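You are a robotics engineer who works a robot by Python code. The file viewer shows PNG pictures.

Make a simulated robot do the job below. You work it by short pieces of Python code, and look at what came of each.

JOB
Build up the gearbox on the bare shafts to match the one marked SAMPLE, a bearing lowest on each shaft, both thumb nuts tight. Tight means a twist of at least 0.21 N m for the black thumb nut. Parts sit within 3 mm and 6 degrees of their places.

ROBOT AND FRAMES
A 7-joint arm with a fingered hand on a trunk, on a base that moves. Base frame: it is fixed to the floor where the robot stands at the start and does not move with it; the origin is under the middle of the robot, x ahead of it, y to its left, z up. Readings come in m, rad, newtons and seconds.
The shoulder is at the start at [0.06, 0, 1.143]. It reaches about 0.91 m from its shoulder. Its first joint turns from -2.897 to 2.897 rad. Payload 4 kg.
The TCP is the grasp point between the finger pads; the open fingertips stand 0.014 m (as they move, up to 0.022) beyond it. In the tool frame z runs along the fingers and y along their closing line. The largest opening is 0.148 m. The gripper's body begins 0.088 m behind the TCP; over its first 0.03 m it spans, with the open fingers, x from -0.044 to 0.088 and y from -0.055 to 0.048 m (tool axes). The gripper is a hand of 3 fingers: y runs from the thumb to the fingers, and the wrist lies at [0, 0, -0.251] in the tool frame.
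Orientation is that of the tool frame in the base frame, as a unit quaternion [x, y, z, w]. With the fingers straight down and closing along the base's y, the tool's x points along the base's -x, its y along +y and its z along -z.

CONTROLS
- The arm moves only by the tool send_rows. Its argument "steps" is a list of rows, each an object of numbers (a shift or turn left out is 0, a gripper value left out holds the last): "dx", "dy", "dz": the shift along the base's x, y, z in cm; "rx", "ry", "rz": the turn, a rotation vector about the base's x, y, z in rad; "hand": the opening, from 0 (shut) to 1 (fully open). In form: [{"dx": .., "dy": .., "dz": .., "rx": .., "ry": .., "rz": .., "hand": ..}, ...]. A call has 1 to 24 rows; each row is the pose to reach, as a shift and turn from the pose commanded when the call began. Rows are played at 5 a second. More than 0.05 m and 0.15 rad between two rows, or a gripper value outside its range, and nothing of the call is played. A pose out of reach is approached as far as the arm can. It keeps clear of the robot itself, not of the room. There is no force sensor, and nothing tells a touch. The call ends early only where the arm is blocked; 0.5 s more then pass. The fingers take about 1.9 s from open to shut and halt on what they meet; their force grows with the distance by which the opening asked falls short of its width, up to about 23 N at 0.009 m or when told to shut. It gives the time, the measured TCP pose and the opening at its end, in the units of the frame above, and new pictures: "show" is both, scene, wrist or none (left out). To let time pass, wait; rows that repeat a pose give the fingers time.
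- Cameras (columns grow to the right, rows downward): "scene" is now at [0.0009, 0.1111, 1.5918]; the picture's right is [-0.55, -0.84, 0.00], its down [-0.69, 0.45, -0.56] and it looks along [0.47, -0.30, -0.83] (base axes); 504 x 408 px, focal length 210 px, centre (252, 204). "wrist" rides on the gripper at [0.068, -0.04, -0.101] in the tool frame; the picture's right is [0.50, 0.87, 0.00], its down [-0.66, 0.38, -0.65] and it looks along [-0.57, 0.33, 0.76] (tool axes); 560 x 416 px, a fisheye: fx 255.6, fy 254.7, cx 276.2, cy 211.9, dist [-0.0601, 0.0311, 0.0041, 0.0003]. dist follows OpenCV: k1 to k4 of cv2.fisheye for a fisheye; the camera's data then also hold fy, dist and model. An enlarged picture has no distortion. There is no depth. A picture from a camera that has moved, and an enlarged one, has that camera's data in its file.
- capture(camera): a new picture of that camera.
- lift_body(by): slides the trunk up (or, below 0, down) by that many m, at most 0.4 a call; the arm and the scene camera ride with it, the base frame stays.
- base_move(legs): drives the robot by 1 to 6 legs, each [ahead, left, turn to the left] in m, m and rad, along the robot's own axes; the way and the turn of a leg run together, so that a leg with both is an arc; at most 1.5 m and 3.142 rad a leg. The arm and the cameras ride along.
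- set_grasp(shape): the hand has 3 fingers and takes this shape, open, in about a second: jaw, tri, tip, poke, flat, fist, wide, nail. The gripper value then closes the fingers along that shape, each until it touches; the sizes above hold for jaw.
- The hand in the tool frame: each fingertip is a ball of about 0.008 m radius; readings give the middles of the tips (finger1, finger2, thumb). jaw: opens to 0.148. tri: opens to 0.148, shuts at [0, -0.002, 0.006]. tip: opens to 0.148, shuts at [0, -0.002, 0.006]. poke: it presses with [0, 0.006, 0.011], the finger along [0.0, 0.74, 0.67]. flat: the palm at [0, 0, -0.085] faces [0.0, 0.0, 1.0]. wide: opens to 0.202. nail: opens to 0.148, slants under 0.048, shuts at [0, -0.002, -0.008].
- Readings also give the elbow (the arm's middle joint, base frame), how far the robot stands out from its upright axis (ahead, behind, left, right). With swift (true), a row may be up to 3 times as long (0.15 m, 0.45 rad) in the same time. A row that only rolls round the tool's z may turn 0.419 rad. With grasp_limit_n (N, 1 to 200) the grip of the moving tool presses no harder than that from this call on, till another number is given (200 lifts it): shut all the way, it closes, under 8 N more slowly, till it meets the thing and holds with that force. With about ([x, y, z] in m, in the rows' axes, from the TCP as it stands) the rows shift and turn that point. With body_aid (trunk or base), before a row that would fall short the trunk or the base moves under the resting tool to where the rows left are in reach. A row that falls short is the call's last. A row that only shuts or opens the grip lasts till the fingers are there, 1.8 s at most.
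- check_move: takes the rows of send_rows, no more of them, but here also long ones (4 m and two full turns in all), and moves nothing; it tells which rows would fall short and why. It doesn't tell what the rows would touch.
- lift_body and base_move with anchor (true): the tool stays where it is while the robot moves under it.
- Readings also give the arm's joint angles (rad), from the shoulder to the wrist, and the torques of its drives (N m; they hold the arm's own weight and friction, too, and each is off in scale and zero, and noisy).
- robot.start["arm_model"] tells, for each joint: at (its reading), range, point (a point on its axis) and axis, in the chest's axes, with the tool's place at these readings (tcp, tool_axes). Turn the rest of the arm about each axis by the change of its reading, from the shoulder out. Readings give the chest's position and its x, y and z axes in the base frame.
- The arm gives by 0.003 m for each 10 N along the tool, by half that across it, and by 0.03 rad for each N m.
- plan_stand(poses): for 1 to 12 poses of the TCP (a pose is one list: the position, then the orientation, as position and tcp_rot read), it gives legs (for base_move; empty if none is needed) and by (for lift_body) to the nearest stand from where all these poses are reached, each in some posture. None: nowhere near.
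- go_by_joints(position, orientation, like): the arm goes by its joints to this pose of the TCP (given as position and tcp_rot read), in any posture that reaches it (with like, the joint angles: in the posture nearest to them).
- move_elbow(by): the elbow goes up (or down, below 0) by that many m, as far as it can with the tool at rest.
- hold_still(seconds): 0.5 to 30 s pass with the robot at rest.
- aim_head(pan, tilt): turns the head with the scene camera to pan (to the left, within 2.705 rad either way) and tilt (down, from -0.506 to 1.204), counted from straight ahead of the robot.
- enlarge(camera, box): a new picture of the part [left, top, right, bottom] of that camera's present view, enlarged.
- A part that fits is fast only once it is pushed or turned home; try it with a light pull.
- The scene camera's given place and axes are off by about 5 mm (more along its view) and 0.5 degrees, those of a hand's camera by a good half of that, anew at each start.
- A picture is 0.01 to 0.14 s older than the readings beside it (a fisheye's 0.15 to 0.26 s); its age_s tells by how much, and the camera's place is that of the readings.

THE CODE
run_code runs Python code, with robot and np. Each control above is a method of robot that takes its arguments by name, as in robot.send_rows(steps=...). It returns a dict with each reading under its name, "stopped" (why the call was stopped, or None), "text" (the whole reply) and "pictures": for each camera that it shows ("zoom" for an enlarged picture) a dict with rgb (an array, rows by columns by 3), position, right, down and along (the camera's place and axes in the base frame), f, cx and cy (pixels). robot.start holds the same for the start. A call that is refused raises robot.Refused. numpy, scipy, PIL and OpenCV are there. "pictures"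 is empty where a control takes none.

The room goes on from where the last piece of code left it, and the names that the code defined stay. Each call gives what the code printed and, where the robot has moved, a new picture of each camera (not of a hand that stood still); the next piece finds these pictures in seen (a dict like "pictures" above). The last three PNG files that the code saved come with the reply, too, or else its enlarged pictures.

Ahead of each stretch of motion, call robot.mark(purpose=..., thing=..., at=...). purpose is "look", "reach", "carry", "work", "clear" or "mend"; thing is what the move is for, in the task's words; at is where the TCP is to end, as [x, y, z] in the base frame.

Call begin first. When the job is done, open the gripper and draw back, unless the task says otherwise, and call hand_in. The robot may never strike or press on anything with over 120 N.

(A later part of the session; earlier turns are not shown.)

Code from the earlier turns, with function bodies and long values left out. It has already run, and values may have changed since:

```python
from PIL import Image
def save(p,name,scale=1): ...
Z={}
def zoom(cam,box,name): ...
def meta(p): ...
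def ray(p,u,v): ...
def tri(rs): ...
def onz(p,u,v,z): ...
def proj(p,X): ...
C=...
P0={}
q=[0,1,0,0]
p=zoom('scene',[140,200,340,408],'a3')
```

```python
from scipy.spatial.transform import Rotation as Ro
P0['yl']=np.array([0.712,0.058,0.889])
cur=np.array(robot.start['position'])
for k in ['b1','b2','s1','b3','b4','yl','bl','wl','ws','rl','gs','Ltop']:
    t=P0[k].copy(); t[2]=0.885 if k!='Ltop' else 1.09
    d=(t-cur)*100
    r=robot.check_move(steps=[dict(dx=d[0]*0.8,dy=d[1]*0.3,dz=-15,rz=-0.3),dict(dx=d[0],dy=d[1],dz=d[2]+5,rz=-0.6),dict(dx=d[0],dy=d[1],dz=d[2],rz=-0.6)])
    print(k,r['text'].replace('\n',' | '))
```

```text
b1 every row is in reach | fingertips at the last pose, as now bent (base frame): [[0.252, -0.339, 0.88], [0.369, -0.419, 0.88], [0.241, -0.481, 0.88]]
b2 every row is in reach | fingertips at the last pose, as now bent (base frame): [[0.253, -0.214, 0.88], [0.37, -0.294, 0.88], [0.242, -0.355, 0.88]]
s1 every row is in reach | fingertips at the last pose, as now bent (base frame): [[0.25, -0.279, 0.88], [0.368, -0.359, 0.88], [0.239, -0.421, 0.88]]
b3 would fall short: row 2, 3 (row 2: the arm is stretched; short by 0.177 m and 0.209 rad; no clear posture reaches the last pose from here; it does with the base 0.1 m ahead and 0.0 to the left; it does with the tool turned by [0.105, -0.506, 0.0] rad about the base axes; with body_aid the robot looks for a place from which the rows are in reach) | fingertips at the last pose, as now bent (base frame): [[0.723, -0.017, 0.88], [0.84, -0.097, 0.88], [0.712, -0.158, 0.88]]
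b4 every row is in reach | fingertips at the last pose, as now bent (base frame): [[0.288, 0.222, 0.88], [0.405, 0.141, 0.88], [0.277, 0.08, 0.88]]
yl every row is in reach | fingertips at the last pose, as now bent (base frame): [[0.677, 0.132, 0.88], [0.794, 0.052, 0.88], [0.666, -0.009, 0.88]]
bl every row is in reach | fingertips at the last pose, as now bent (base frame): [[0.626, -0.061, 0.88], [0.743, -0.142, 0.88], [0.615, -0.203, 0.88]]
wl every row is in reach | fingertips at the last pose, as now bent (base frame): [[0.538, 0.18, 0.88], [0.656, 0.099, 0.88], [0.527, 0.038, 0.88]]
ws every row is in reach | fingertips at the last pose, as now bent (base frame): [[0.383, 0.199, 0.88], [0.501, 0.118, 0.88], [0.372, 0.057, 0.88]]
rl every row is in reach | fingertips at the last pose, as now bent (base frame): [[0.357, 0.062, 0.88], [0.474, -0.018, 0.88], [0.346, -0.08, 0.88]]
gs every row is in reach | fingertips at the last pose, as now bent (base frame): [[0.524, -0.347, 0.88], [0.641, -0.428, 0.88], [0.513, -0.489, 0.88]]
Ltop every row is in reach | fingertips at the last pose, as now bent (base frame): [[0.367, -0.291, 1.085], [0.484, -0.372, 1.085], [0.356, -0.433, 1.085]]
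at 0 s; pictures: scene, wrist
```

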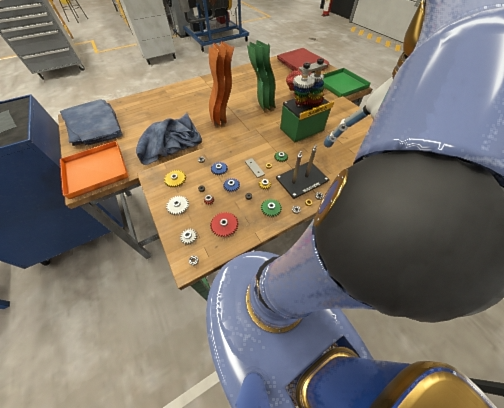

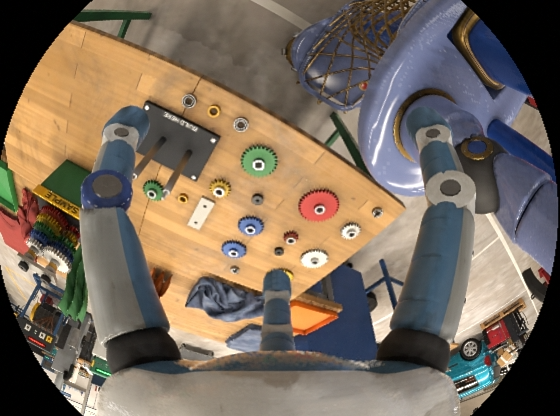

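```python
from scipy.interpolate import PchipInterpolator
from scipy.ndimage import gaussian_filter1d, map_coordinates, gaussian_filter
R0=Ro.from_quat([0,1,0,0])
def Rz(y): return Ro.from_rotvec([0,0,y])
S=dict(p=np.array([0.1543,-0.2817,1.2813]),R=R0,hand=1.0,r=robot.start)
LOG=[]
def yaw_of(R): 
    return (R*R0.inv()).as_rotvec()
def send(poses,verbose=True,**kw):
    # poses: list of (p,R,hand)
    rows=[]
    for p,R,h in poses:
        d=(np.array(p)-S['p'])*100; rv=(R*S['R'].inv()).as_rotvec()
        row=dict(dx=float(d[0]),dy=float(d[1]),dz=float(d[2]),rx=float(rv[0]),ry=float(rv[1]),rz=float(rv[2]))
        if h is not None: row['hand']=float(np.clip(h,0,1))
        rows.append(row)
    r=robot.send_rows(steps=rows,**kw)
    S['p']=np.array(poses[-1][0],float); S['R']=poses[-1][1]
    if poses[-1][2] is not None: S['hand']=poses[-1][2]
    S['r']=r; LOG.append({k:v for k,v in r.items() if k!='pictures'})
    if verbose or r['stopped']: rep(r)
    if r['stopped']: raise RuntimeError('stopped: '+str(r['stopped'])+' '+r['text'])
    return r
def rep(r=None):
    r=r or S['r']
    Rm=Ro.from_quat(r['tcp_rot'])
    print('t',r['t'],'pos',r['position'],'err mm',((np.array(r['position'])-S['p'])*1e3).round(1),'rot err mrad',((Rm*S['R'].inv()).as_rotvec()*1e3).round(1),'w',r['gripper_width'],'stop',r['stopped'])
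    print('  tips',r['fingertips'],'q',r['joint angles'],'tau',r['joint torques'],'chest',r['chest position'])
def mkpath(wps,R=None,hand=None,step=0.04,rstep=0.12,blend=0.02,acc=0.015,endstep=0.006,hspan=(0,0.8),rspan=(0,1)):
    pts=np.array([S['p']]+[np.array(w,float) for w in wps]); R=S['R'] if R is None else R
    seg=np.linalg.norm(np.diff(pts,axis=0),axis=1); s=np.r_[0,np.cumsum(seg)]; L=s[-1]
    ds=0.0005; n=max(int(L/ds),10); ss=np.linspace(0,L,n+1)
    X=np.stack([np.interp(ss,s,pts[:,i]) for i in range(3)],1)
    if blend>0 and len(pts)>2:
        m=min(int(4*blend/ds),n)
        Xp=np.vstack([2*X[0]-X[m:0:-1],X,2*X[-1]-X[-2:-m-2:-1]])
        X=gaussian_filter1d(Xp,blend/ds,axis=0,mode='nearest',truncate=min(4,m*ds/blend))[m:-m]
    ss=np.r_[0,np.cumsum(np.linalg.norm(np.diff(X,axis=0),axis=1))]; L=ss[-1]
    rv=(R*S['R'].inv()).as_rotvec(); ang=np.linalg.norm(rv)
    vmax=min(step,rstep*L*(rspan[1]-rspan[0])/max(ang,1e-6)/1.0)
    v=np.minimum(vmax,np.minimum(np.sqrt(0.006**2+2*acc*ss),np.sqrt(endstep**2+2*acc*(L-ss))))
    T=np.r_[0,np.cumsum(np.diff(ss)/((v[1:]+v[:-1])/2))]
    N=max(1,int(np.ceil(T[-1]))); out=[]
    for i in range(1,N+1):
        si=np.interp(T[-1]*i/N,T,ss); u=si/L
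        p=np.array([np.interp(si,ss,X[:,k]) for k in range(3)])
        ur=np.clip((u-rspan[0])/(rspan[1]-rspan[0]),0,1)
        h=None if hand is None else S['hand']+(hand-S['hand'])*np.clip((u-hspan[0])/(hspan[1]-hspan[0]),0,1)
        out.append((p,Ro.from_rotvec(rv*ur)*S['R'],h))
    out[-1]=(pts[-1],R,out[-1][2])
    return out
def go(wps,yaw=None,R=None,hand=None,kw={},verbose=True,**k):
    if yaw is not None: R=Rz(yaw)*R0
    ps=mkpath(wps,R=R,hand=hand,**k)
    for i in range(0,len(ps),24): r=send(ps[i:i+24],verbose=verbose,**kw)
    return r
POSE={}
def zoom(cam,box,name,sc=2,sv=True):
    r=robot.enlarge(camera=cam,box=[float(b) for b in box])
    p=r['pictures']['zoom']; p['cam']=cam; p['tcp']=np.array(S['r']['position']); p['quat']=np.array(S['r']['tcp_rot']); p['t']=S['r']['t']
    Z[name]=p
    if sv: save(p,name+'.png',sc)
    return p
for k in Z: 
    Z[k].update(cam='wrist' if Z[k]['position'][2]<1.5 else 'scene',tcp=np.array(robot.start['position']),quat=np.array(robot.start['tcp_rot']),t=0.0)
# keep sharp start views of everything for later calibration
for i,(x,y) in enumerate([(135,85),(135,150),(195,85),(195,150),(195,215),(255,150),(255,215),(315,185)]):
    zoom('wrist',[x-5,y-5,x+80,y+80],'st%d'%i,sv=False)
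for i,(x,y) in enumerate([(160,150),(160,210),(210,150),(205,190),(255,140),(270,165)]):
    zoom('scene',[x,y,x+74,y+60],'ss%d'%i,sv=False)
YAW=-0.60
robot.mark(purpose='reach',thing='bearing',at=[0.288,-0.288,0.884])
r=go([[0.26,-0.287,1.22],[0.288,-0.288,1.11]],yaw=YAW,hand=0.36,blend=0.03)
```

```text
t 2.3 pos [0.2863, -0.2879, 1.1114] err mm [-1.7  0.1  1.4] rot err mrad [ 0.6  1.9 -7.4] w 0.0508 stop None
  tips [[0.0211, 0.012, 0.003], [-0.0211, 0.0122, 0.0032], [0.0002, -0.0335, 0.0036]] q [0.387, 0.089, -0.543, 1.963, 0.051, 1.105, -1.918] tau [0.12, -8.43, -0.23, -7.43, -0.15, -0.03, 0.09] chest [-0.0001, 0.0013, 1.1417]
at 2 s; pictures: scene, wrist, 043_zoom.png, 044_zoom.png, 045_zoom.png
```

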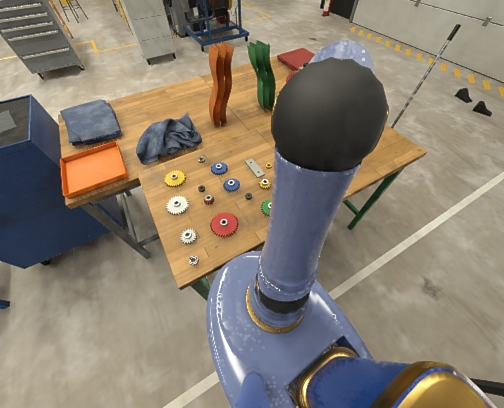

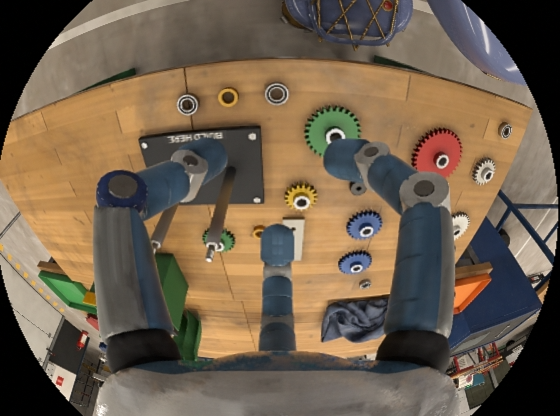

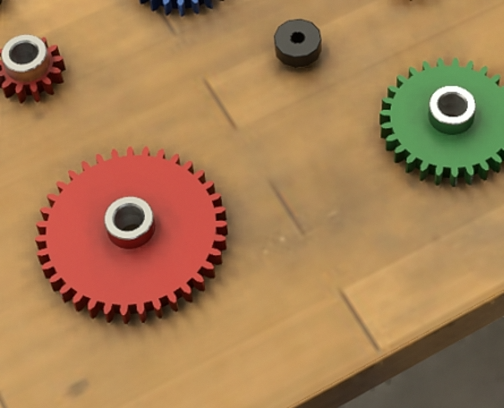

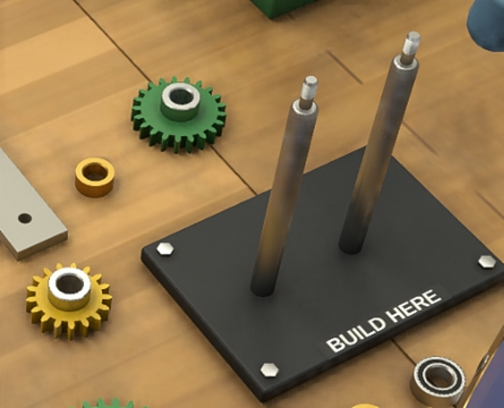

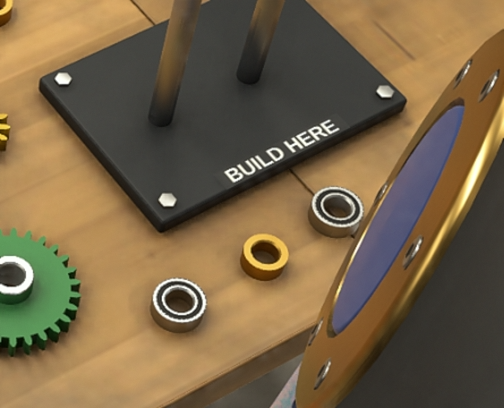

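```python
import cv2
from PIL import ImageDraw
V={}
for n,b in dict(v1a=[170,70,300,130],v1b=[135,115,275,275],v1c=[250,170,390,300],v1d=[295,95,465,185],v1e=[450,110,530,200],v1f=[185,215,245,275]).items():
    zoom('wrist',b,n,sv=False)
def montage(names,fn,cols=2,sc=1):
    ims=[Image.fromarray(np.asarray(Z[n]['rgb']).astype(np.uint8)) if isinstance(n,str) else n for n in names]
    ims=[im.resize((int(im.width*sc),int(im.height*sc)),Image.LANCZOS) if sc!=1 else im for im in ims]
    w=max(i.width for i in ims);h=max(i.height for i in ims);rows=(len(ims)+cols-1)//cols
    M=Image.new('RGB',(w*min(cols,len(ims)),h*rows))
    for i,im in enumerate(ims): M.paste(im,((i%cols)*w,(i//cols)*h))
    M.save(fn)
montage(['v1a','v1b','v1c','v1f'],'m.png')
print(meta(Z['v1a']))
```

```text
{'position': array([ 0.2094, -0.28  ,  1.2113]), 'right': array([0.082 , 0.9966, 0.0014]), 'down': array([ 0.755 , -0.0631,  0.6527]), 'along': array([ 0.6506, -0.0525, -0.7576]), 'f': 901.5, 'cx': 463.7, 'cy': 742.4, 'age_s': 0.2, 'rgb': (560, 560, 3), 'cam': 'wrist', 'tcp': array([ 0.2863, -0.2879,  1.1114]), 'quat': array([ 0.299,  0.954,  0.   , -0.001]), 't': 2.3}
at 2 s; pictures: m.png
```

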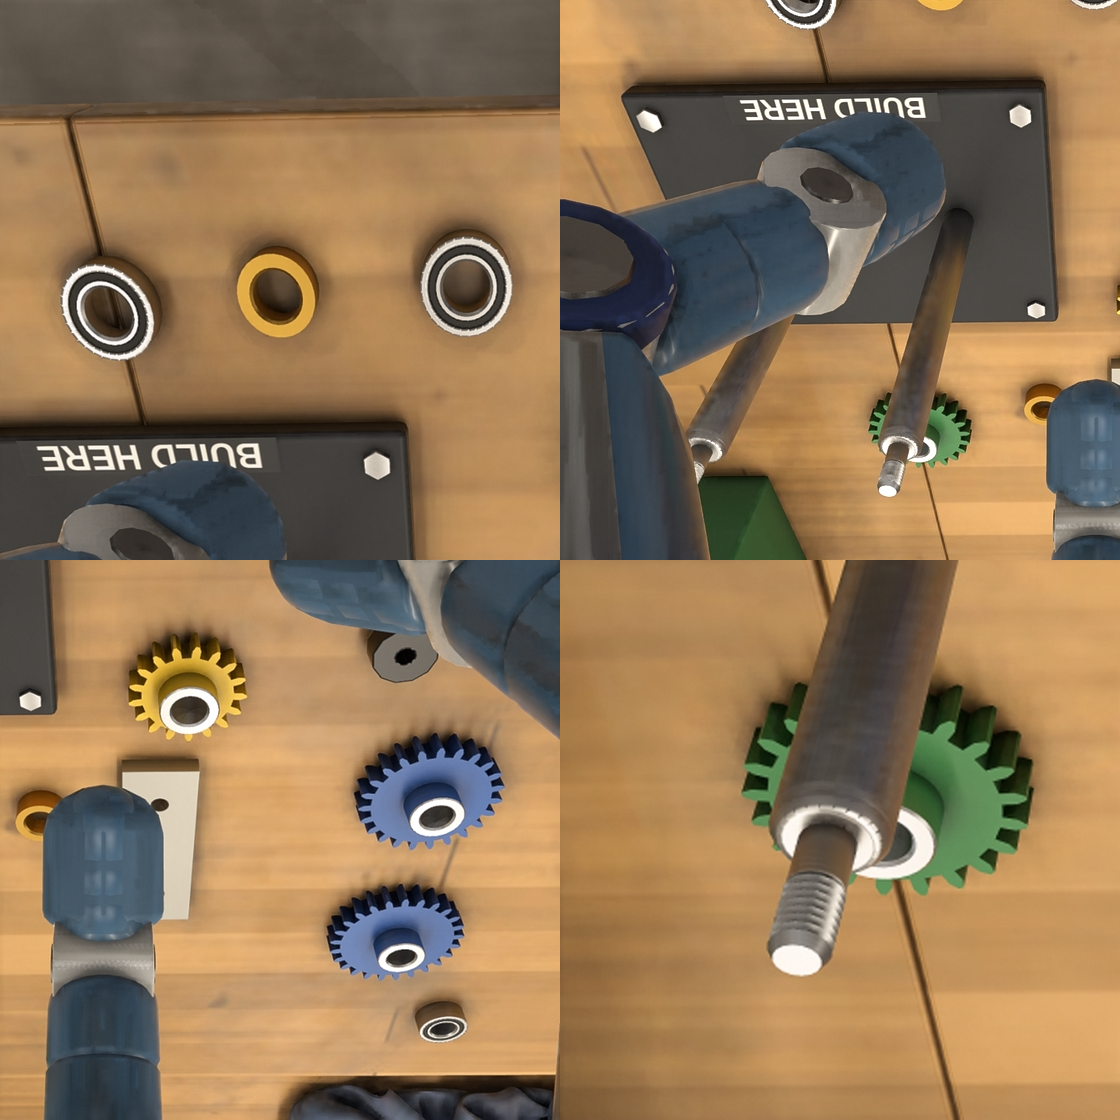

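```python
from scipy.optimize import least_squares
p0=robot.start['pictures']['wrist']
def camR(p):
    M=np.stack([p['right'],p['down'],p['along']],1); U,_,Vt=np.linalg.svd(M); return U@Vt
RCT=R0.as_matrix().T@camR(p0)   # camera axes in tool
TCT=R0.as_matrix().T@(p0['position']-np.array(robot.start['position']))
print(RCT.round(4),TCT)
for n in ['v1a']:
    p=Z[n]; Rt=camR(p)@RCT.T; print(Rt.T@(p['position']-p['tcp']), Ro.from_matrix(Rt).as_quat(), p['quat'])
def gray(p,ch=None):
    a=np.asarray(p['rgb']).astype(float)
    if ch is None: return a.mean(2)
    return a@np.array(ch,float)
def fitcirc(p,c,r,pol,ch=None,win=0.0012,ang=None,fixr=False,it=3,ax=None,sig=0.8):
    # horizontal circle in plane z=c[2]; pol=+1: brighter outside
    g=gaussian_filter(gray(p,ch),sig); c=np.array(c,float)
    ex,ey=(np.array([1.,0,0]),np.array([0,1.,0])) if ax is None else ax
    th=np.linspace(0,2*np.pi,120,endpoint=False) if ang is None else np.radians(ang)
    D=np.outer(np.cos(th),ex)+np.outer(np.sin(th),ey)
    for k in range(it):
        w=win if k==0 else max(win/2,0.0004)
        ts=np.linspace(-w,w,61)
        X=c+D[:,None,:]*(r+ts)[None,:,None]
        uv=proj(p,X); I=map_coordinates(g,[uv[...,1]-0.5,uv[...,0]-0.5],order=1,mode='nearest')
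        G=gaussian_filter1d(np.gradient(I,axis=1),1.5,axis=1)*pol
        j=np.clip(G[:,2:-2].argmax(1)+2,2,58); i=np.arange(len(th))
        a,b,cc=G[i,j-1],G[i,j],G[i,j+1]; off=np.clip(0.5*(a-cc)/np.minimum(a-2*b+cc,-1e-9),-1,1)
        rr=r+ts[j]+off*(ts[1]-ts[0]); wt=np.clip(b/np.percentile(b,70),0,1)
        pts=np.stack([np.cos(th)*rr,np.sin(th)*rr],1)
        f=lambda x:(np.hypot(pts[:,0]-x[0],pts[:,1]-x[1])-(r if fixr else x[2]))*wt*1e3
        s=least_squares(f,[0,0,r],loss='cauchy',f_scale=0.08,x_scale=1e-3)
        c=c+s.x[0]*ex+s.x[1]*ey
        if not fixr: r=s.x[2]
    res=np.abs(f(s.x))[wt>0.3]
    return c,r,float(np.median(res)),float((res<0.15).sum()/len(th))
def findcirc(p,c,r,pol,ch=None,srch=0.006,ang=None,st=0.0004):
    g=gaussian_filter(gray(p,ch),1.0)
    th=np.linspace(0,2*np.pi,48,endpoint=False) if ang is None else np.radians(ang)
    D=np.stack([np.cos(th),np.sin(th),0*th],1)
    o=np.arange(-srch,srch+1e-9,st); O=np.stack(list(np.meshgrid(o,o))+[np.zeros((len(o),len(o)))],-1).reshape(-1,3)
    def smp(rr):
        uv=proj(p,np.array(c)+O[:,None,:]+D[None]*rr); return map_coordinates(g,[uv[...,1]-0.5,uv[...,0]-0.5],order=1,mode='nearest')
    d=(smp(r+0.0006)-smp(r-0.0006))*pol
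    sc=(np.sign(d)*np.sqrt(np.abs(d))).mean(1)
    return np.array(c)+O[sc.argmax()]
def overlay(p,circs=(),pts=(),sc=1,lines=()):
    im=Image.fromarray(np.asarray(p['rgb']).astype(np.uint8))
    if sc!=1: im=im.resize((int(im.width*sc),int(im.height*sc)),Image.LANCZOS)
    d=ImageDraw.Draw(im); th=np.linspace(0,2*np.pi,60,endpoint=False)
    for c,r in circs:
        uv=proj(p,np.array(c)+r*np.stack([np.cos(th),np.sin(th),0*th],1))*sc
        for u,v in uv: d.rectangle([u-1,v-1,u,v],fill=(255,0,255))
    for X in pts:
        u,v=proj(p,X)*sc; d.line([u-4,v,u+4,v],fill=(0,255,255)); d.line([u,v-4,u,v+4],fill=(0,255,255))
    for a,b in lines:
        d.line(list(proj(p,a)*sc)+list(proj(p,b)*sc),fill=(255,0,255))
    return im
def ortho(p,c,half,n=500):
    o=np.linspace(-half,half,n); yy,xx=np.meshgrid(o,o)  # rows: +x down, cols: +y right (as the hand camera sees)
    uv=proj(p,np.stack([c[0]+xx,c[1]+yy,c[2]+0*xx],-1))
    return Image.fromarray(cv2.remap(np.asarray(p['rgb']).astype(np.uint8),(uv[...,0]-0.5).astype(np.float32),(uv[...,1]-0.5).astype(np.float32),cv2.INTER_CUBIC))
ims=[ortho(Z['v1a'],onz(Z['v1a'],467,286,0.877),0.025),ortho(Z['v1a'],onz(Z['v1a'],276,294,0.877),0.025),ortho(Z['v1c'],onz(Z['v1c'],189,150,0.89),0.025),ortho(Z['v1f'],onz(Z['v1f'],237,398,1.055),0.025)]
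montage(ims,'m.png')
```

```text
[[ 0.5009 -0.6546 -0.5663]
 [ 0.8655  0.3788  0.3277]
 [ 0.     -0.6543  0.7563]] [ 0.0672 -0.0392 -0.1014]
[ 0.06792687 -0.03733922 -0.09973842] [ 2.98739002e-01  9.54334037e-01  4.61372988e-04 -1.15850493e-03] [ 0.299  0.954  0.    -0.001]
at 2 s; pictures: m.png
```

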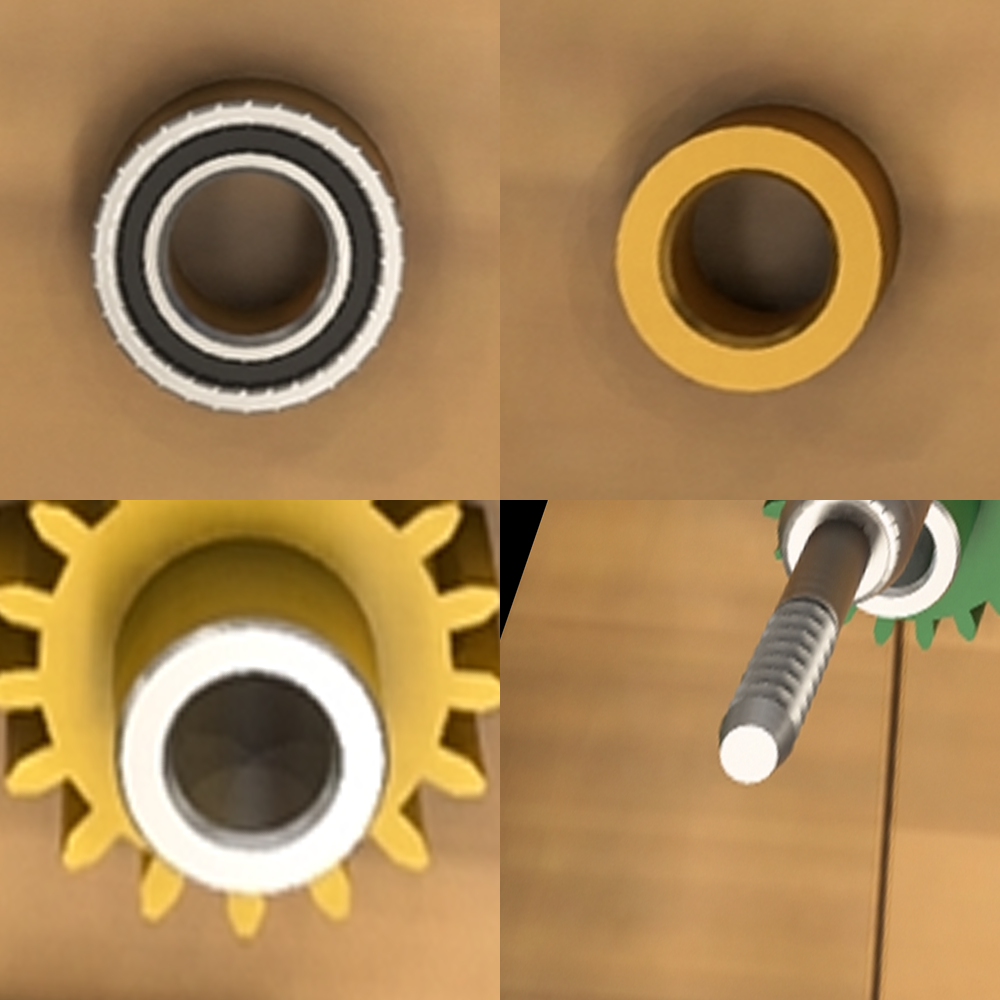

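```python
r=robot.capture(camera='wrist')
print({k:v for k,v in r.items() if k!='pictures'})
print(meta(r['pictures']['wrist']))
print(meta(seen['wrist']))
for n in ['v1a','v1b','v1f']: print(Z[n]['position'],Z[n]['right'])
print(S['r']['text'])
am=robot.start['arm_model']
def fk(q,chest=np.array([-0.0002,0.0013,1.1417])):
    p=np.array(am['tcp']);R=np.array(am['tool_axes']).T
    for i in range(6,-1,-1):
        a=np.array(am['axis'][i]);a/=np.linalg.norm(a);Q=Ro.from_rotvec(a*(q[i]-am['at'][i])).as_matrix()
        o=np.array(am['point'][i]);p=o+Q@(p-o);R=Q@R
    return p+chest,Ro.from_matrix(R)
p,R=fk(S['r']['joint angles']);print(p,R.as_quat())
```

```text
{'stopped': None, 'text': 'taken', 'taken': ''}
{'position': array([ 0.2094, -0.28  ,  1.2113]), 'right': array([0.082 , 0.9966, 0.0014]), 'down': array([ 0.755 , -0.0631,  0.6527]), 'along': array([ 0.6506, -0.0525, -0.7576]), 'f': 255.6, 'cx': 276.2, 'cy': 211.9, 'fy': 254.7, 'dist': array([-0.0601,  0.0311,  0.0041,  0.0003]), 'model': 'fisheye', 'age_s': 0.2, 'rgb': (416, 560, 3)}
{'position': array([ 0.2094, -0.28  ,  1.2113]), 'right': array([0.082 , 0.9966, 0.0014]), 'down': array([ 0.755 , -0.0631,  0.6527]), 'along': array([ 0.6506, -0.0525, -0.7576]), 'f': 255.6, 'cx': 276.2, 'cy': 211.9, 'fy': 254.7, 'dist': array([-0.0601,  0.0311,  0.0041,  0.0003]), 'model': 'fisheye', 'age_s': 0.2, 'rgb': (416, 560, 3)}
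[ 0.2094 -0.28    1.2113] [0.082  0.9966 0.0014]
[ 0.2094 -0.28    1.2113] [0.082  0.9966 0.0014]
[ 0.2094 -0.28    1.2113] [0.082  0.9966 0.0014]
t: 2.3
position: [0.2863, -0.2879, 1.1114]
tcp_rot: [0.299, 0.954, 0.0, -0.001]
gripper_width: 0.0508
shape: jaw
fingertips: [[0.0211, 0.012, 0.003], [-0.0211, 0.0122, 0.0032], [0.0002, -0.0335, 0.0036]]
joint angles: [0.387, 0.089, -0.543, 1.963, 0.051, 1.105, -1.918]
joint torques: [0.12, -8.43, -0.23, -7.43, -0.15, -0.03, 0.09]
elbow: [0.1105, -0.0384, 1.4733]
joints allow a turn about the tool's z of: [5.934, -1.047]
trunk travel left (down, up): [-0.578, 0.012]
robot x, y, heading: [0.0038, -0.0013, 0.003]
stands out: [0.356, 0.285, 0.296, 0.355]
chest position: [-0.0001, 0.0013, 1.1417]
chest axes: [[1.0, 0.0, 0.0], [0.0, 1.0, 0.0], [0.0, 0.0, 1.0]]
head pan, tilt: [-0.579, 0.979]
[ 0.28740323 -0.28620568  1.11041646] [ 2.97462482e-01  9.54732901e-01  4.92164215e-04 -9.57246216e-04]
at 2 s; pictures: none, as the robot has not moved
```

```python
FT={}
for k in ['b1','b2','b3','b4']: FT[k]=dict(r=0.0131,pol=1,ch=None)
for k in ['s1','s2']: FT[k]=dict(r=0.0133,pol=-1,ch=[1,0.5,-1])
for k in ['gs','ys','gl','bs','bl','rs','rl','wl','ws','yl']: FT[k]=dict(r=0.0088,pol=1,ch=None)
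for k in ['bolt1','bolt2','bolt3']: FT[k]=dict(r=0.0048,pol=-1,ch=None)
FT['Ltop']=dict(r=0.0029,pol=-1,ch=None)
OBS=[]  # (feature, picture name, centre point, radius)
def observe(names,feats,P,srch=0.008,corr=lambda p:p,qmin=0.6,show=True):
    tiles=[]
    for n in names:
        p=corr(Z[n]); H,W=p['rgb'].shape[:2]
        for k in feats:
            if (np.array(P[k])-p['position'])@p['along']<0.02: continue
            u,v=proj(p,P[k]); m=FT[k]['r']*p['f']/((P[k]-p['position'])@p['along'])*1.2+5
            if not(m<u<W-m and m<v<H-m): continue
            f=FT[k]; c=findcirc(p,P[k],f['r'],f['pol'],f['ch'],srch=srch)
            c,r,res,q=fitcirc(p,c,f['r'],f['pol'],f['ch'],win=0.0009)
            ok=q>qmin and abs(r/f['r']-1)<0.1
            if show: print(n,k,(c*1e3).round(1),round(r*1e3,2),round(res,3),round(q,2),'' if ok else 'X')
            if ok: OBS.append((k,n,proj(p,c),r/np.linalg.norm(c-p['position'])))
observe(['st%d'%i for i in range(8)]+['v1a','v1b','v1c','v1d','v1e','v1f']+['ss%d'%i for i in range(6)],FT.keys(),P0)
```

```text
st0 b1 [ 292.2 -413.2  877.6] 13.48 0.06 0.81 
st0 bolt1 [ 339.1 -497.6  888.2] 4.93 0.132 0.55 X
st1 s2 [ 549.6 -337.6  880.6] 13.25 0.093 0.74 
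st1 gs [ 564.9 -422.7  894.4] 8.94 0.124 0.51 X
st1 bolt3 [ 465.  -332.6  884.5] 5.08 0.161 0.47 X
st1 Ltop [ 406.5 -366.9 1054.8] 2.9 0.039 0.91 
st2 b2 [ 293.3 -287.8  876.7] 13.54 0.065 0.83 
st2 s1 [ 290.9 -353.6  877.8] 13.32 0.047 0.92 
st2 bolt2 [ 350.8 -326.5  884.2] 4.97 0.134 0.56 X
st3 ys [ 470.7 -259.8  891.5] 9.05 0.045 0.94 
st3 gl [ 357.3 -209.8  888.9] 9.09 0.05 0.9 
st3 bolt3 [ 464.8 -332.7  884.5] 5.04 0.147 0.51 X
st4 b3 [767.1 -89.7 879.1] 13.5 0.11 0.6 X
st4 bs [ 549.9 -134.3  890.4] 9.04 0.072 0.82 
st4 bl [ 668.3 -134.9  890.6] 9.04 0.095 0.69 
st5 gl [ 357.2 -209.7  888.9] 9.1 0.046 0.96 
st5 rl [397.6 -10.8 886.6] 9.19 0.065 0.85 
st6 rs [533.2 -13.2 888.3] 9.14 0.065 0.7 
st6 wl [581.8 107.9 887.9] 8.26 0.151 0.48 X
st6 yl [710.6  66.5 889. ] 8.18 0.197 0.32 X
st7 b4 [328.3 149.2 876.8] 13.63 0.094 0.67 
st7 rl [397.7 -10.4 886.6] 9.17 0.049 0.84 
st7 wl [582.  108.4 887.9] 8.31 0.136 0.55 X
st7 ws [423.8 126.6 889.6] 9.14 0.066 0.75 
v1a b1 [ 290.5 -409.8  877.6] 13.44 0.066 0.82 
v1a b2 [ 292.8 -285.4  876.7] 13.46 0.048 0.94 
v1a s1 [ 289.8 -350.5  877.8] 13.24 0.032 0.97 
v1a bolt2 [ 349.9 -324.   884.2] 4.99 0.115 0.62 
v1b s2 [ 546.6 -337.3  880.6] 13.03 0.11 0.42 X
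v1b gs [ 560.2 -421.6  894.4] 8.97 0.121 0.28 X
v1b bolt1 [ 336.6 -492.3  888.2] 4.88 0.15 0.5 X
v1b bolt2 [ 349.8 -324.   884.2] 4.94 0.114 0.61 
v1b bolt3 [ 462.9 -331.4  884.5] 4.97 0.121 0.62 
v1b Ltop [ 402.9 -364.3 1054.8] 2.91 0.061 0.86 
v1c b3 [766.1 -94.1 879.1] 13.34 0.144 0.53 X
v1c s2 [ 546.8 -337.2  880.6] 13.12 0.091 0.46 X
v1c ys [ 469.5 -259.3  891.5] 8.97 0.054 0.87 
v1c bs [ 549.7 -135.8  890.4] 9.02 0.087 0.72 
v1c bl [ 667.2 -137.7  890.6] 8.95 0.118 0.57 X
v1c bolt3 [ 463.  -331.4  884.5] 4.94 0.15 0.5 X
v1d gl [ 357.3 -208.3  888.9] 8.99 0.095 0.45 X
v1d bs [ 549.5 -135.8  890.4] 8.83 0.173 0.43 X
v1d rs [523.6 -22.1 888.3] 8.44 0.189 0.35 X
v1d rl [399.7 -10.1 886.6] 9.11 0.103 0.58 X
v1e b4 [332.6 149.1 876.8] 13.53 0.11 0.64 
v1e ws [427.2 125.4 889.6] 9.12 0.107 0.46 X
v1f gs [ 560.4 -421.4  894.4] 8.92 0.047 0.42 X
v1f Ltop [ 402.8 -364.3 1054.8] 2.9 0.017 1.0 
ss0 b3 [751.7 -89.  879.1] 13.2 0.15 0.49 X
ss0 bl [ 654.7 -133.6  890.6] 8.58 0.164 0.44 X
ss0 rs [520.7 -13.9 888.3] 8.73 0.155 0.49 X
ss0 wl [568.8 106.2 887.9] 8.9 0.117 0.63 
ss0 yl [709.6  61.  889. ] 8.73 0.15 0.5 X
ss1 b4 [318.1 147.9 876.8] 13.44 0.094 0.72 
ss1 rl [387.  -12.3 886.6] 8.96 0.092 0.72 
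ss1 ws [412.5 125.7 889.6] 8.92 0.102 0.68 
ss2 s2 [ 539.5 -335.1  880.6] 13.27 0.13 0.62 
ss2 ys [ 460.4 -257.2  891.5] 8.52 0.16 0.48 X
ss2 gl [ 347.5 -209.   888.9] 8.91 0.112 0.62 
ss2 bs [ 538.1 -133.   890.4] 8.69 0.134 0.51 X
ss2 bl [ 654.7 -133.9  890.6] 8.73 0.151 0.49 X
ss2 bolt3 [ 455.3 -330.7  884.5] 5.02 0.119 0.58 X
ss3 gl [ 347.5 -209.   888.9] 8.91 0.12 0.6 X
ss3 rl [386.9 -12.4 886.6] 8.98 0.097 0.66 
ss4 b1 [ 282.9 -413.8  877.6] 13.44 0.123 0.57 X
ss4 s2 [ 539.5 -335.1  880.6] 13.31 0.115 0.59 X
ss4 gs [ 555.  -419.3  894.4] 8.13 0.171 0.43 X
ss4 ys [ 460.5 -257.5  891.5] 8.7 0.149 0.51 X
ss4 bolt1 [ 330.  -496.1  888.2] 5.06 0.101 0.62 
ss4 bolt2 [ 341.5 -324.7  884.2] 5.03 0.094 0.62 
ss4 bolt3 [ 455.3 -330.7  884.5] 5.02 0.118 0.57 X
ss4 Ltop [ 399.3 -365.  1054.8] 2.85 0.113 0.57 X
ss5 b1 [ 282.8 -413.8  877.6] 13.46 0.125 0.54 X
ss5 b2 [ 283.8 -287.8  876.7] 13.5 0.091 0.67 
ss5 s1 [ 281.5 -353.5  877.8] 13.42 0.108 0.64 
ss5 bolt1 [ 330.  -496.1  888.2] 5.06 0.101 0.62 
ss5 bolt2 [ 341.5 -324.7  884.2] 5.01 0.112 0.57 X
ss5 bolt3 [ 455.3 -330.7  884.5] 5.01 0.111 0.59 X
at 2 s; pictures: none, as the robot has not moved
```

```python
OBS=[]
observe(['st%d'%i for i in range(8)]+['v1a','v1b','v1c','v1d','v1e','v1f']+['ss%d'%i for i in range(6)],FT.keys(),P0,qmin=0.455,show=False)
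OBS=[o for o in OBS if not (o[1]=='st6' and o[0]=='wl') and not(o[1]=='st7' and o[0]=='wl') and not (o[0]=='s2' and o[1] in('v1b','v1c'))]
GRP={k:('B' if k in('b1','b2','b3','b4') else 'S' if k in('s1','s2') else 'bolt' if k.startswith('bolt') else 'top' if k.endswith('top') else 'H') for k in FT}
TN=np.array([0.068,-0.04,-0.101])
CAL=dict(w=np.zeros(6),s=np.zeros(6))
def corr(p,cal=None,dp=None):
    cal=cal or CAL; q=dict(p); M=camR(p)
    if p['cam']=='wrist':
        Rt=M@RCT.T; x=cal['w']
        M2=Rt@Ro.from_rotvec(x[3:]).as_matrix()@RCT; pos=p['position']+Rt@x[:3]
    else:
        x=cal['s']; M2=Ro.from_rotvec(x[3:]).as_matrix()@M; pos=p['position']+x[:3]
    if dp is not None:
        pos=pos+dp[:3]; M2=Ro.from_rotvec(dp[3:]).as_matrix()@M2
    q.update(position=pos,right=M2[:,0],down=M2[:,1],along=M2[:,2]); return q
def BA(sp=0.0003,sr=0.0007,verbose=True,extra=None):
    ks=sorted({o[0] for o in OBS}); gs=sorted({GRP[k] for k in ks}); ts=sorted({Z[o[1]]['t'] for o in OBS if Z[o[1]]['cam']=='wrist'})
    x0=np.r_[CAL['w'],CAL['s'],np.array([P0[k][:2] for k in ks]).ravel(),[np.mean([P0[k][2] for k in ks if GRP[k]==g]) for g in gs],np.zeros(6*len(ts))]
    def un(x):
        cal=dict(w=x[:6],s=x[6:12]); xy=x[12:12+2*len(ks)].reshape(-1,2); zz=x[12+2*len(ks):12+2*len(ks)+len(gs)]
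        P={k:np.r_[xy[i],zz[gs.index(GRP[k])]] for i,k in enumerate(ks)}
        return cal,P,dict(zip(ts,x[12+2*len(ks)+len(gs):].reshape(-1,6)))
    def f(x,det=False):
        cal,P,D=un(x); res=[]; cache={}
        for k,n,uv,ar in OBS:
            if n not in cache: cache[n]=corr(Z[n],cal,D[Z[n]['t']] if Z[n]['cam']=='wrist' else None)
            p=cache[n]; o,d=ray(p,*uv); e=P[k]-o; dist=np.linalg.norm(e); e=e-d*(e@d)
            res.append(e/(0.00005+0.0004*dist))
            if det: print(k,n,(e*1e3).round(2),'r',round(ar*dist*1e3,2))
        res=list(np.ravel(res))
        res+=list(x[:3]/0.003)+list(x[3:6]/0.005)+list(x[6:9]/0.006)+list(x[9:12]/0.009)
        for d in D.values(): res+=list(d[:3]/sp)+list(d[3:]/sr)
        if extra: res+=list(extra(cal,P))
        return np.array(res)
    s=least_squares(f,x0,loss='soft_l1',f_scale=2,x_scale=1e-3)
    cal,P,D=un(s.x); sd=np.sqrt(np.diag(np.linalg.inv(s.jac.T@s.jac)))
    print('cost',s.cost,len(OBS)); print('w',(cal['w']*1e3).round(2),'+-',(sd[:6]*1e3).round(2)); print('s',(cal['s']*1e3).round(2))
    for t,d in D.items(): print('pose',t,(d*1e3).round(2))
    for k in ks: print(k,(P[k]*1e3).round(1),end='; ')
    print()
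    if verbose: f(s.x,True)
    return cal,P,D
cal,P1,D=BA()
```

```text
cost 32.80962082278203 66
w [-3.85  4.06  0.63  2.63 -0.25 -3.32] +- [1.38 1.31 2.75 1.46 1.35 4.36]
s [ 3.9  -0.3   2.63 10.02 -9.68  3.58]
pose 0.0 [-0.04  0.08 -0.01  0.29  0.36 -3.73]
pose 2.3 [ 0.03 -0.08  0.01 -0.5  -0.11  7.06]
Ltop [ 415.1 -364.3 1049.3]; b1 [ 298.8 -411.7  869.9]; b2 [ 299.5 -284.5  869.9]; b3 [781.5 -83.9 869.9]; b4 [334.8 156.7 869.9]; bl [ 680.5 -129.7  882.2]; bolt1 [ 349.4 -499.7  874.5]; bolt2 [ 359.4 -323.6  874.5]; bolt3 [ 475.8 -330.   874.5]; bs [ 560.4 -129.   882.2]; gl [ 364.2 -205.5  882.2]; gs [ 580.1 -422.4  882.2]; rl [403.5  -5.8 882.2]; rs [541.3  -7.4 882.2]; s1 [ 297.5 -351.2  869.8]; s2 [ 562.8 -335.1  869.8]; wl [591.  115.  882.2]; ws [431.7 134.5 882.2]; yl [736.8  69.3 882.2]; ys [ 481.1 -255.8  882.2]; 
b1 st0 [-0.08  0.01 -0.03] r 13.67
bolt1 st0 [-0.21 -0.11 -0.07] r 5.07
s2 st1 [0.04 0.02 0.04] r 13.52
gs st1 [-0. -0.  0.] r 9.16
bolt3 st1 [-0.03  0.01 -0.03] r 5.18
Ltop st1 [0.06 0.03 0.05] r 2.95
b2 st2 [-0.04  0.08 -0.01] r 13.71
s1 st2 [-0.08  0.03 -0.04] r 13.51
bolt2 st2 [-0.    0.08 -0.  ] r 5.06
ys st3 [-0.02  0.12 -0.  ] r 9.21
gl st3 [-0.05  0.13  0.  ] r 9.2
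bolt3 st3 [0.11 0.05 0.08] r 5.13
b3 st4 [ 0.05 -0.4  -0.11] r 13.71
bs st4 [ 0.04 -0.14 -0.01] r 9.17
bl st4 [-0.03 -0.22 -0.11] r 9.17
gl st5 [0.03 0.02 0.02] r 9.21
rl st5 [0.05 0.17 0.14] r 9.25
rs st6 [0.   0.05 0.03] r 9.23
b4 st7 [ 0.11 -0.02  0.03] r 13.76
rl st7 [ 0.06 -0.11 -0.03] r 9.23
ws st7 [ 0.07 -0.09 -0.04] r 9.24
b1 v1a [0.02 0.   0.  ] r 13.74
b2 v1a [-0.   -0.03 -0.  ] r 13.7
s1 v1a [ 0.04 -0.02  0.01] r 13.53
bolt2 v1a [0.01 0.   0.  ] r 5.13
bolt1 v1b [ 0.1   0.06 -0.  ] r 5.09
bolt2 v1b [ 0.01 -0.03  0.01] r 5.08
bolt3 v1b [0.04 0.01 0.03] r 5.11
Ltop v1b [-0.   -0.02  0.01] r 3.0
b3 v1c [-0.04  0.14  0.02] r 13.64
ys v1c [-0.02  0.02 -0.02] r 9.2
bs v1c [-0.04  0.06 -0.01] r 9.21
bl v1c [-0.    0.05  0.02] r 9.14
bolt3 v1c [ 0.   -0.02  0.01] r 5.08
rl v1d [-0.07 -0.06 -0.09] r 9.19
b4 v1e [-0.14  0.02 -0.03] r 13.73
ws v1e [-0.02 -0.03 -0.05] r 9.28
Ltop v1f [ 0.   -0.03  0.02] r 2.99
b3 ss0 [ 0.02  0.2  -0.03] r 13.52
rs ss0 [-0.   -0.07  0.01] r 8.89
wl ss0 [ 0. -0.  0.] r 9.08
yl ss0 [ 0. -0.  0.] r 8.93
b4 ss1 [ 0.12 -0.01  0.05] r 13.69
rl ss1 [-0.04 -0.02 -0.02] r 9.08
ws ss1 [-0.03  0.17 -0.01] r 9.1
s2 ss2 [-0.07 -0.05 -0.02] r 13.54
ys ss2 [ 0.06 -0.27  0.18] r 8.68
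gl ss2 [ 0.02 -0.14  0.07] r 9.03
bs ss2 [0.04 0.04 0.02] r 8.86
bl ss2 [ 0.05  0.19 -0.01] r 8.92
bolt3 ss2 [-0.13 -0.04 -0.06] r 5.11
gl ss3 [ 0.02 -0.14  0.07] r 9.04
rl ss3 [0.06 0.09 0.02] r 9.1
b1 ss4 [ 0.03 -0.04  0.04] r 13.59
s2 ss4 [-0.01  0.01 -0.01] r 13.58
ys ss4 [ 0.07 -0.03  0.06] r 8.86
bolt1 ss4 [ 0.02 -0.    0.01] r 5.16
bolt2 ss4 [-0.05 -0.02 -0.01] r 5.11
bolt3 ss4 [-0.11 -0.01 -0.06] r 5.11
Ltop ss4 [-0.18  0.24 -0.34] r 2.89
b1 ss5 [ 0.07 -0.01  0.04] r 13.61
b2 ss5 [ 0.09 -0.04  0.06] r 13.65
s1 ss5 [ 0.02  0.02 -0.  ] r 13.58
bolt1 ss5 [ 0.04 -0.    0.02] r 5.16
bolt2 ss5 [-0.05 -0.02 -0.01] r 5.09
bolt3 ss5 [-0.09 -0.   -0.06] r 5.1
at 2 s; pictures: none, as the robot has not moved
```

```python
cal,P1,D=BA(sp=0.001,sr=0.004,verbose=False)
def toolcam(p,x=None):
    # picture with camera pose expressed in the tool frame
    x=CAL['w'] if x is None else x
    q=dict(p); M=Ro.from_rotvec(x[3:]).as_matrix()@RCT
    q.update(position=TN+x[:3],right=M[:,0],down=M[:,1],along=M[:,2]); return q
def sphere_outline(p,c,r,n=60):
    v=np.array(c)-p['position']; d=np.linalg.norm(v); v/=d
    a=np.cross(v,[0,0,1.]);a/=np.linalg.norm(a);b=np.cross(v,a);th=np.linspace(0,2*np.pi,n,endpoint=False)
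    rr=r*np.sqrt(1-(r/d)**2); cc=np.array(c)-v*r*r/d
    return proj(p,cc+rr*(np.outer(np.cos(th),a)+np.outer(np.sin(th),b)))
p=zoom('wrist',[160,90,400,300],'f1',sv=False)
im=Image.fromarray(p['rgb']).resize((1120,1120),Image.LANCZOS); d=ImageDraw.Draw(im)
for x,col in [(np.zeros(6),(255,0,255)),(cal['w'],(0,255,255))]:
    q=toolcam(p,x)
    for t in S['r']['fingertips']:
        for u,v in sphere_outline(q,t,0.008)*2: d.ellipse([u-1.5,v-1.5,u+1.5,v+1.5],fill=col)
im.save('m.png')
```

```text
cost 7.668216494051671 66
w [-3.1   2.22  0.22  3.25  0.85 -2.79] +- [2.16 2.09 2.74 2.8  2.76 4.41]
s [ 3.79 -1.26  0.93  7.65 -8.5   2.32]
pose 0.0 [-0.21  0.85  0.16 -0.56  1.46 -4.21]
pose 2.3 [ 0.11 -0.8  -0.18 -1.7   0.06  7.44]
Ltop [ 413.  -366.1 1049.5]; b1 [ 296.6 -413.7  870.4]; b2 [ 297.3 -286.6  870.4]; b3 [777.4 -86.9 870.4]; b4 [332.6 153.5 870.4]; bl [ 677.  -132.4  882.6]; bolt1 [ 347.1 -501.7  875.1]; bolt2 [ 357.  -325.7  875.1]; bolt3 [ 473.2 -332.2  875.1]; bs [ 557.5 -131.6  882.6]; gl [ 362.  -207.7  882.6]; gs [ 577.2 -424.6  882.6]; rl [401.1  -8.5 882.6]; rs [538.5 -10.4 882.6]; s1 [ 295.3 -353.2  870.4]; s2 [ 559.8 -337.4  870.4]; wl [587.7 111.6 882.6]; ws [429.2 131.2 882.6]; yl [732.8  65.9 882.6]; ys [ 478.5 -258.1  882.6];
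at 2 s; pictures: m.png
```

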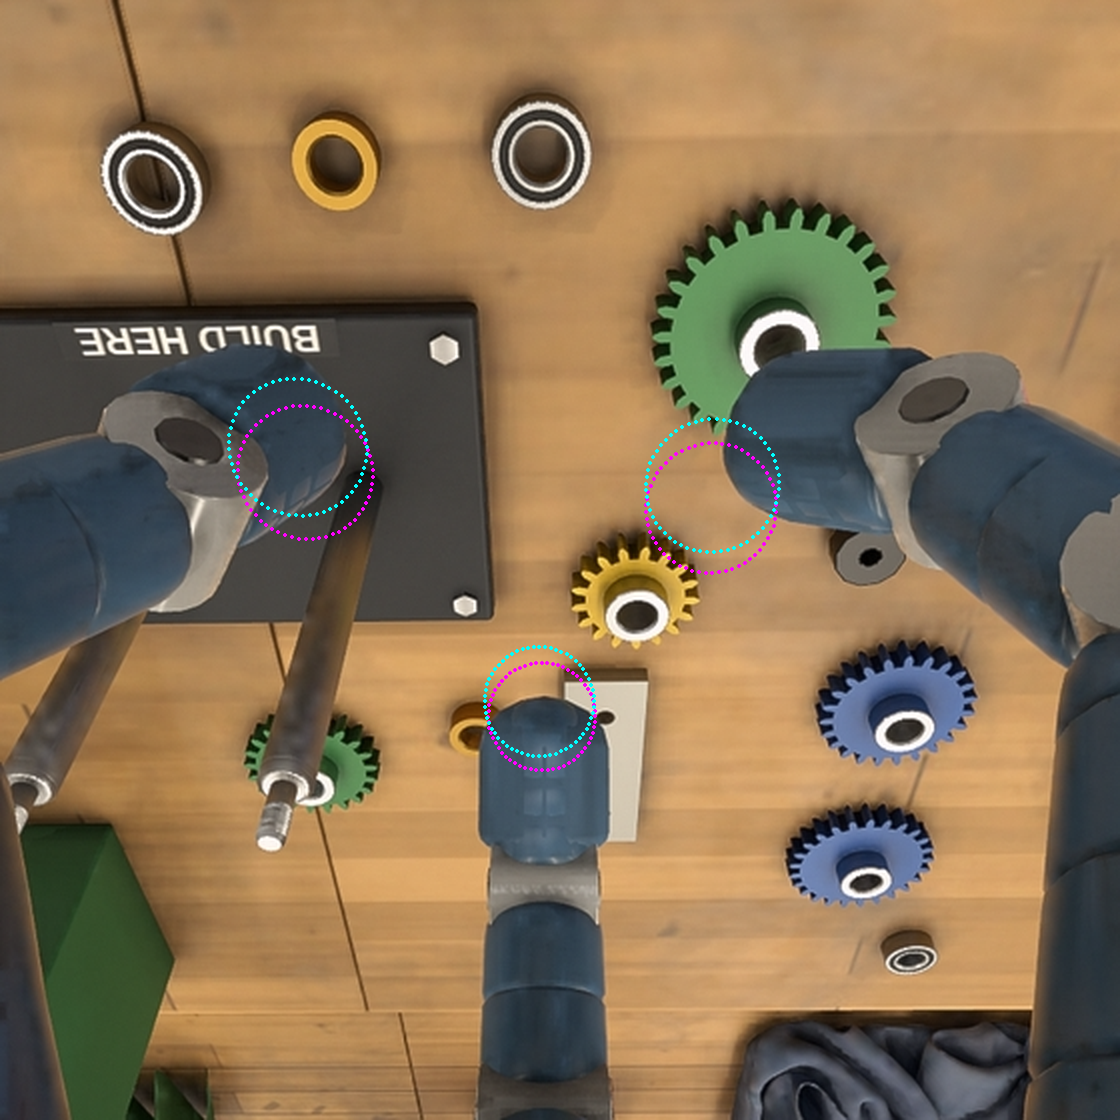

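```python
r=go([[0.295,-0.287,0.935]],hand=0.36)
for n,b in dict(v2a=[215,90,335,210],v2b=[150,90,400,300]).items():
    zoom('wrist',b,n,sv=False)
montage(['v2a','v2b'],'m.png')
```

```text
t 4.2 pos [0.295, -0.287, 0.9355] err mm [0.  0.  0.5] rot err mrad [ 0.   0.  -1.1] w 0.0533 stop None
  tips [[0.0308, 0.0172, 0.0065], [-0.0302, 0.0173, 0.0058], [0.0002, -0.0347, 0.0061]] q [0.518, 0.431, -0.421, 2.169, 0.307, 0.597, -2.133] tau [0.3, -11.79, -1.03, -5.12, -0.07, -0.16, 0.03] chest [-0.0001, 0.0013, 1.1417]
at 4 s; pictures: scene, wrist, m.png
```

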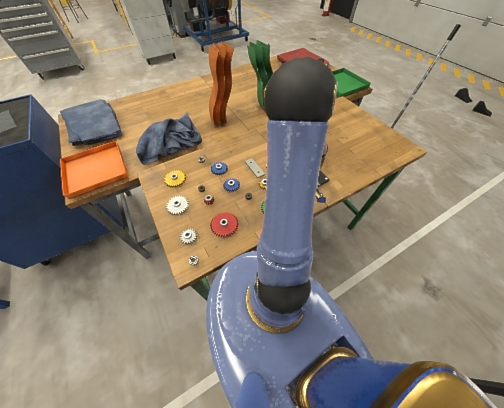

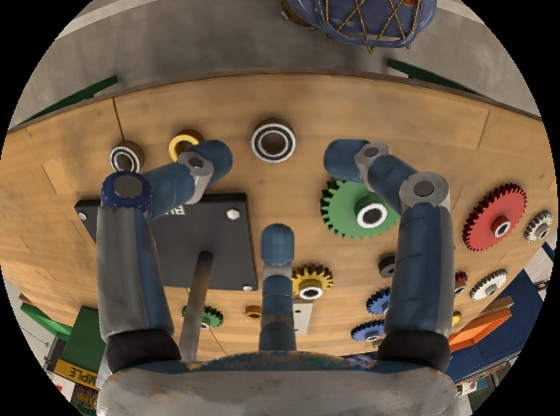

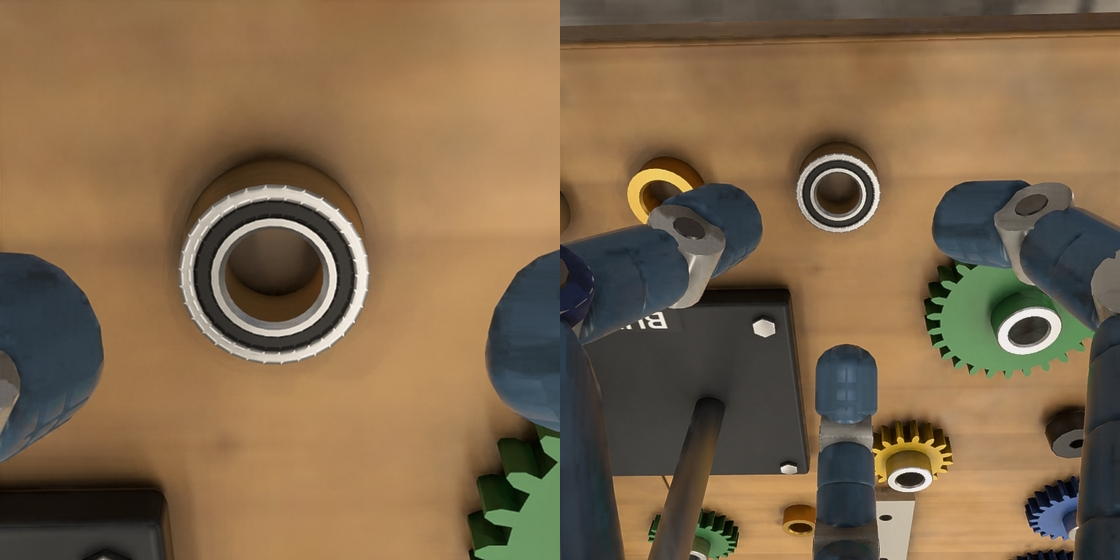

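```python
CAL=cal; P0.update(P1)
FT['b1']['r']=FT['b2']['r']=FT['b3']['r']=FT['b4']['r']=0.0136
for k in ['gs','ys','gl','bs','bl','rs','rl','wl','ws','yl']: FT[k]['r']=0.0091
for k in ['bolt1','bolt2','bolt3']: FT[k]['r']=0.005
zoom('wrist',[70,120,190,240],'v2c',sv=False);zoom('wrist',[280,170,410,310],'v2d',sv=False);zoom('wrist',[200,190,290,300],'v2e',sv=False);zoom('wrist',[455,175,555,275],'v2f',sv=False)
observe(['v2a','v2c','v2d','v2e','v2f'],FT.keys(),P0,corr=corr,qmin=0.5)
def tcp_cam(p,x=None):
    # TCP pose as given by the camera's (settled) data
    Rt=camR(p)@RCT.T; return p['position']-Rt@TN, Ro.from_matrix(Rt)
for n in ['st0','v1a','v2a']:
    a,b=tcp_cam(Z[n]); print(n,a.round(4),Z[n]['tcp'],yaw_of(b).round(4))
cal,P1,D=BA(sp=0.001,sr=0.004,verbose=False)
p=Z['v2b']
im=Image.fromarray(p['rgb']).resize((1120,1120),Image.LANCZOS); d=ImageDraw.Draw(im)
for x,col in [(np.zeros(6),(255,0,255)),(cal['w'],(0,255,255))]:
    q=toolcam(p,x)
    for t in [[0.03,0.0173,0.006],[-0.03,0.0173,0.006],[0,-0.0347,0.006]]:
        for u,v in sphere_outline(q,t,0.008)*2: d.ellipse([u-1.5,v-1.5,u+1.5,v+1.5],fill=col)
im.save('m.png')
```

```text
v2a b2 [ 297.6 -288.4  870.4] 13.76 0.059 0.84 
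v2c b1 [ 297.3 -416.2  870.4] 13.83 0.068 0.52 
v2c bolt1 [ 348.6 -505.2  875.1] 5.3 0.132 0.57 
v2d ys [ 480.2 -259.2  882.6] 9.28 0.048 0.86 
v2d gl [ 362.2 -208.9  882.6] 9.3 0.026 0.98 
v2e bolt2 [ 357.9 -327.6  875.1] 5.02 0.116 0.6 
v2e bolt3 [ 475.2 -333.7  875.1] 5.09 0.114 0.55 
v2f b1 [ 297.3 -415.9  870.4] 13.38 0.211 0.31 X
v2f b2 [ 297.7 -288.2  870.4] 13.57 0.18 0.44 X
v2f b3 [781.2 -79.3 870.4] 14.65 0.093 0.29 X
v2f s1 [ 295.5 -355.2  870.4] 13.37 0.229 0.3 X
v2f s2 [ 551.4 -330.8  870.4] 11.95 0.089 0.48 X
v2f gs [ 579.7 -429.9  882.6] 11.02 0.147 0.23 X
v2f ys [ 480.5 -258.1  882.6] 7.39 0.016 0.66 X
v2f gl [ 361.7 -208.6  882.6] 8.17 0.236 0.43 X
v2f bs [ 563.8 -130.7  882.6] 8.63 0.148 0.2 X
v2f bl [ 679.9 -131.2  882.6] 7.38 0.006 0.82 X
v2f rs [539.7  -8.  882.6] 7.38 0.009 0.62 X
v2f rl [400.8  -9.2 882.6] 7.81 0.219 0.39 X
v2f wl [585.5 113.3 882.6] 7.76 0.113 0.51 X
v2f ws [428.8 131.2 882.6] 7.43 0.11 0.52 X
v2f yl [726.8  59.7 882.6] 8.9 0.081 0.33 X
v2f bolt1 [ 349.1 -505.   875.1] 4.75 0.161 0.42 X
v2f bolt2 [ 358.1 -327.5  875.1] 4.76 0.216 0.42 X
v2f bolt3 [ 475.4 -333.   875.1] 3.62 0.168 0.45 X
v2f Ltop [ 406.3 -370.4 1049.5] 2.02 0.113 0.44 X
st0 [ 0.1551 -0.281   1.2817] [ 0.1543 -0.2818  1.2813] [0. 0. 0.]
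v1a [ 0.2879 -0.2858  1.1101] [ 0.2863 -0.2879  1.1114] [ 0.0009  0.0024 -0.6067]
v2a [ 0.2941 -0.286   0.9354] [ 0.295  -0.287   0.9355] [ 0.      0.0022 -0.6012]
cost 8.76985823212207 73
w [-2.43  2.    0.04  3.41  1.91 -2.05] +- [2.02 1.98 2.72 2.44 2.42 4.23]
s [ 3.39 -2.15  0.23  6.95 -8.24  2.3 ]
pose 0.0 [-0.16  0.72  0.12 -0.89  0.82 -3.33]
pose 2.3 [-0.11 -1.52 -0.01 -2.55 -0.49  8.36]
pose 4.2 [ 0.18  0.62 -0.12  1.71  1.5  -1.44]
Ltop [ 411.7 -366.5 1050.1]; b1 [ 295.5 -414.2  871.2]; b2 [ 296.2 -287.3  871.2]; b3 [775.1 -87.9 871.2]; b4 [331.2 152.  871.2]; bl [ 675.  -133.3  883.4]; bolt1 [ 345.9 -501.9  876. ]; bolt2 [ 355.8 -326.3  876. ]; bolt3 [ 471.6 -332.7  876. ]; bs [ 555.7 -132.5  883.4]; gl [ 360.7 -208.5  883.4]; gs [ 575.6 -424.9  883.4]; rl [399.7  -9.7 883.4]; rs [536.7 -11.6 883.4]; s1 [ 294.1 -353.8  871.3]; s2 [ 558.1 -337.9  871.3]; wl [585.8 110.2 883.4]; ws [427.6 129.7 883.4]; yl [730.5  64.6 883.4]; ys [ 477.  -258.8  883.4];
at 4 s; pictures: m.png
```

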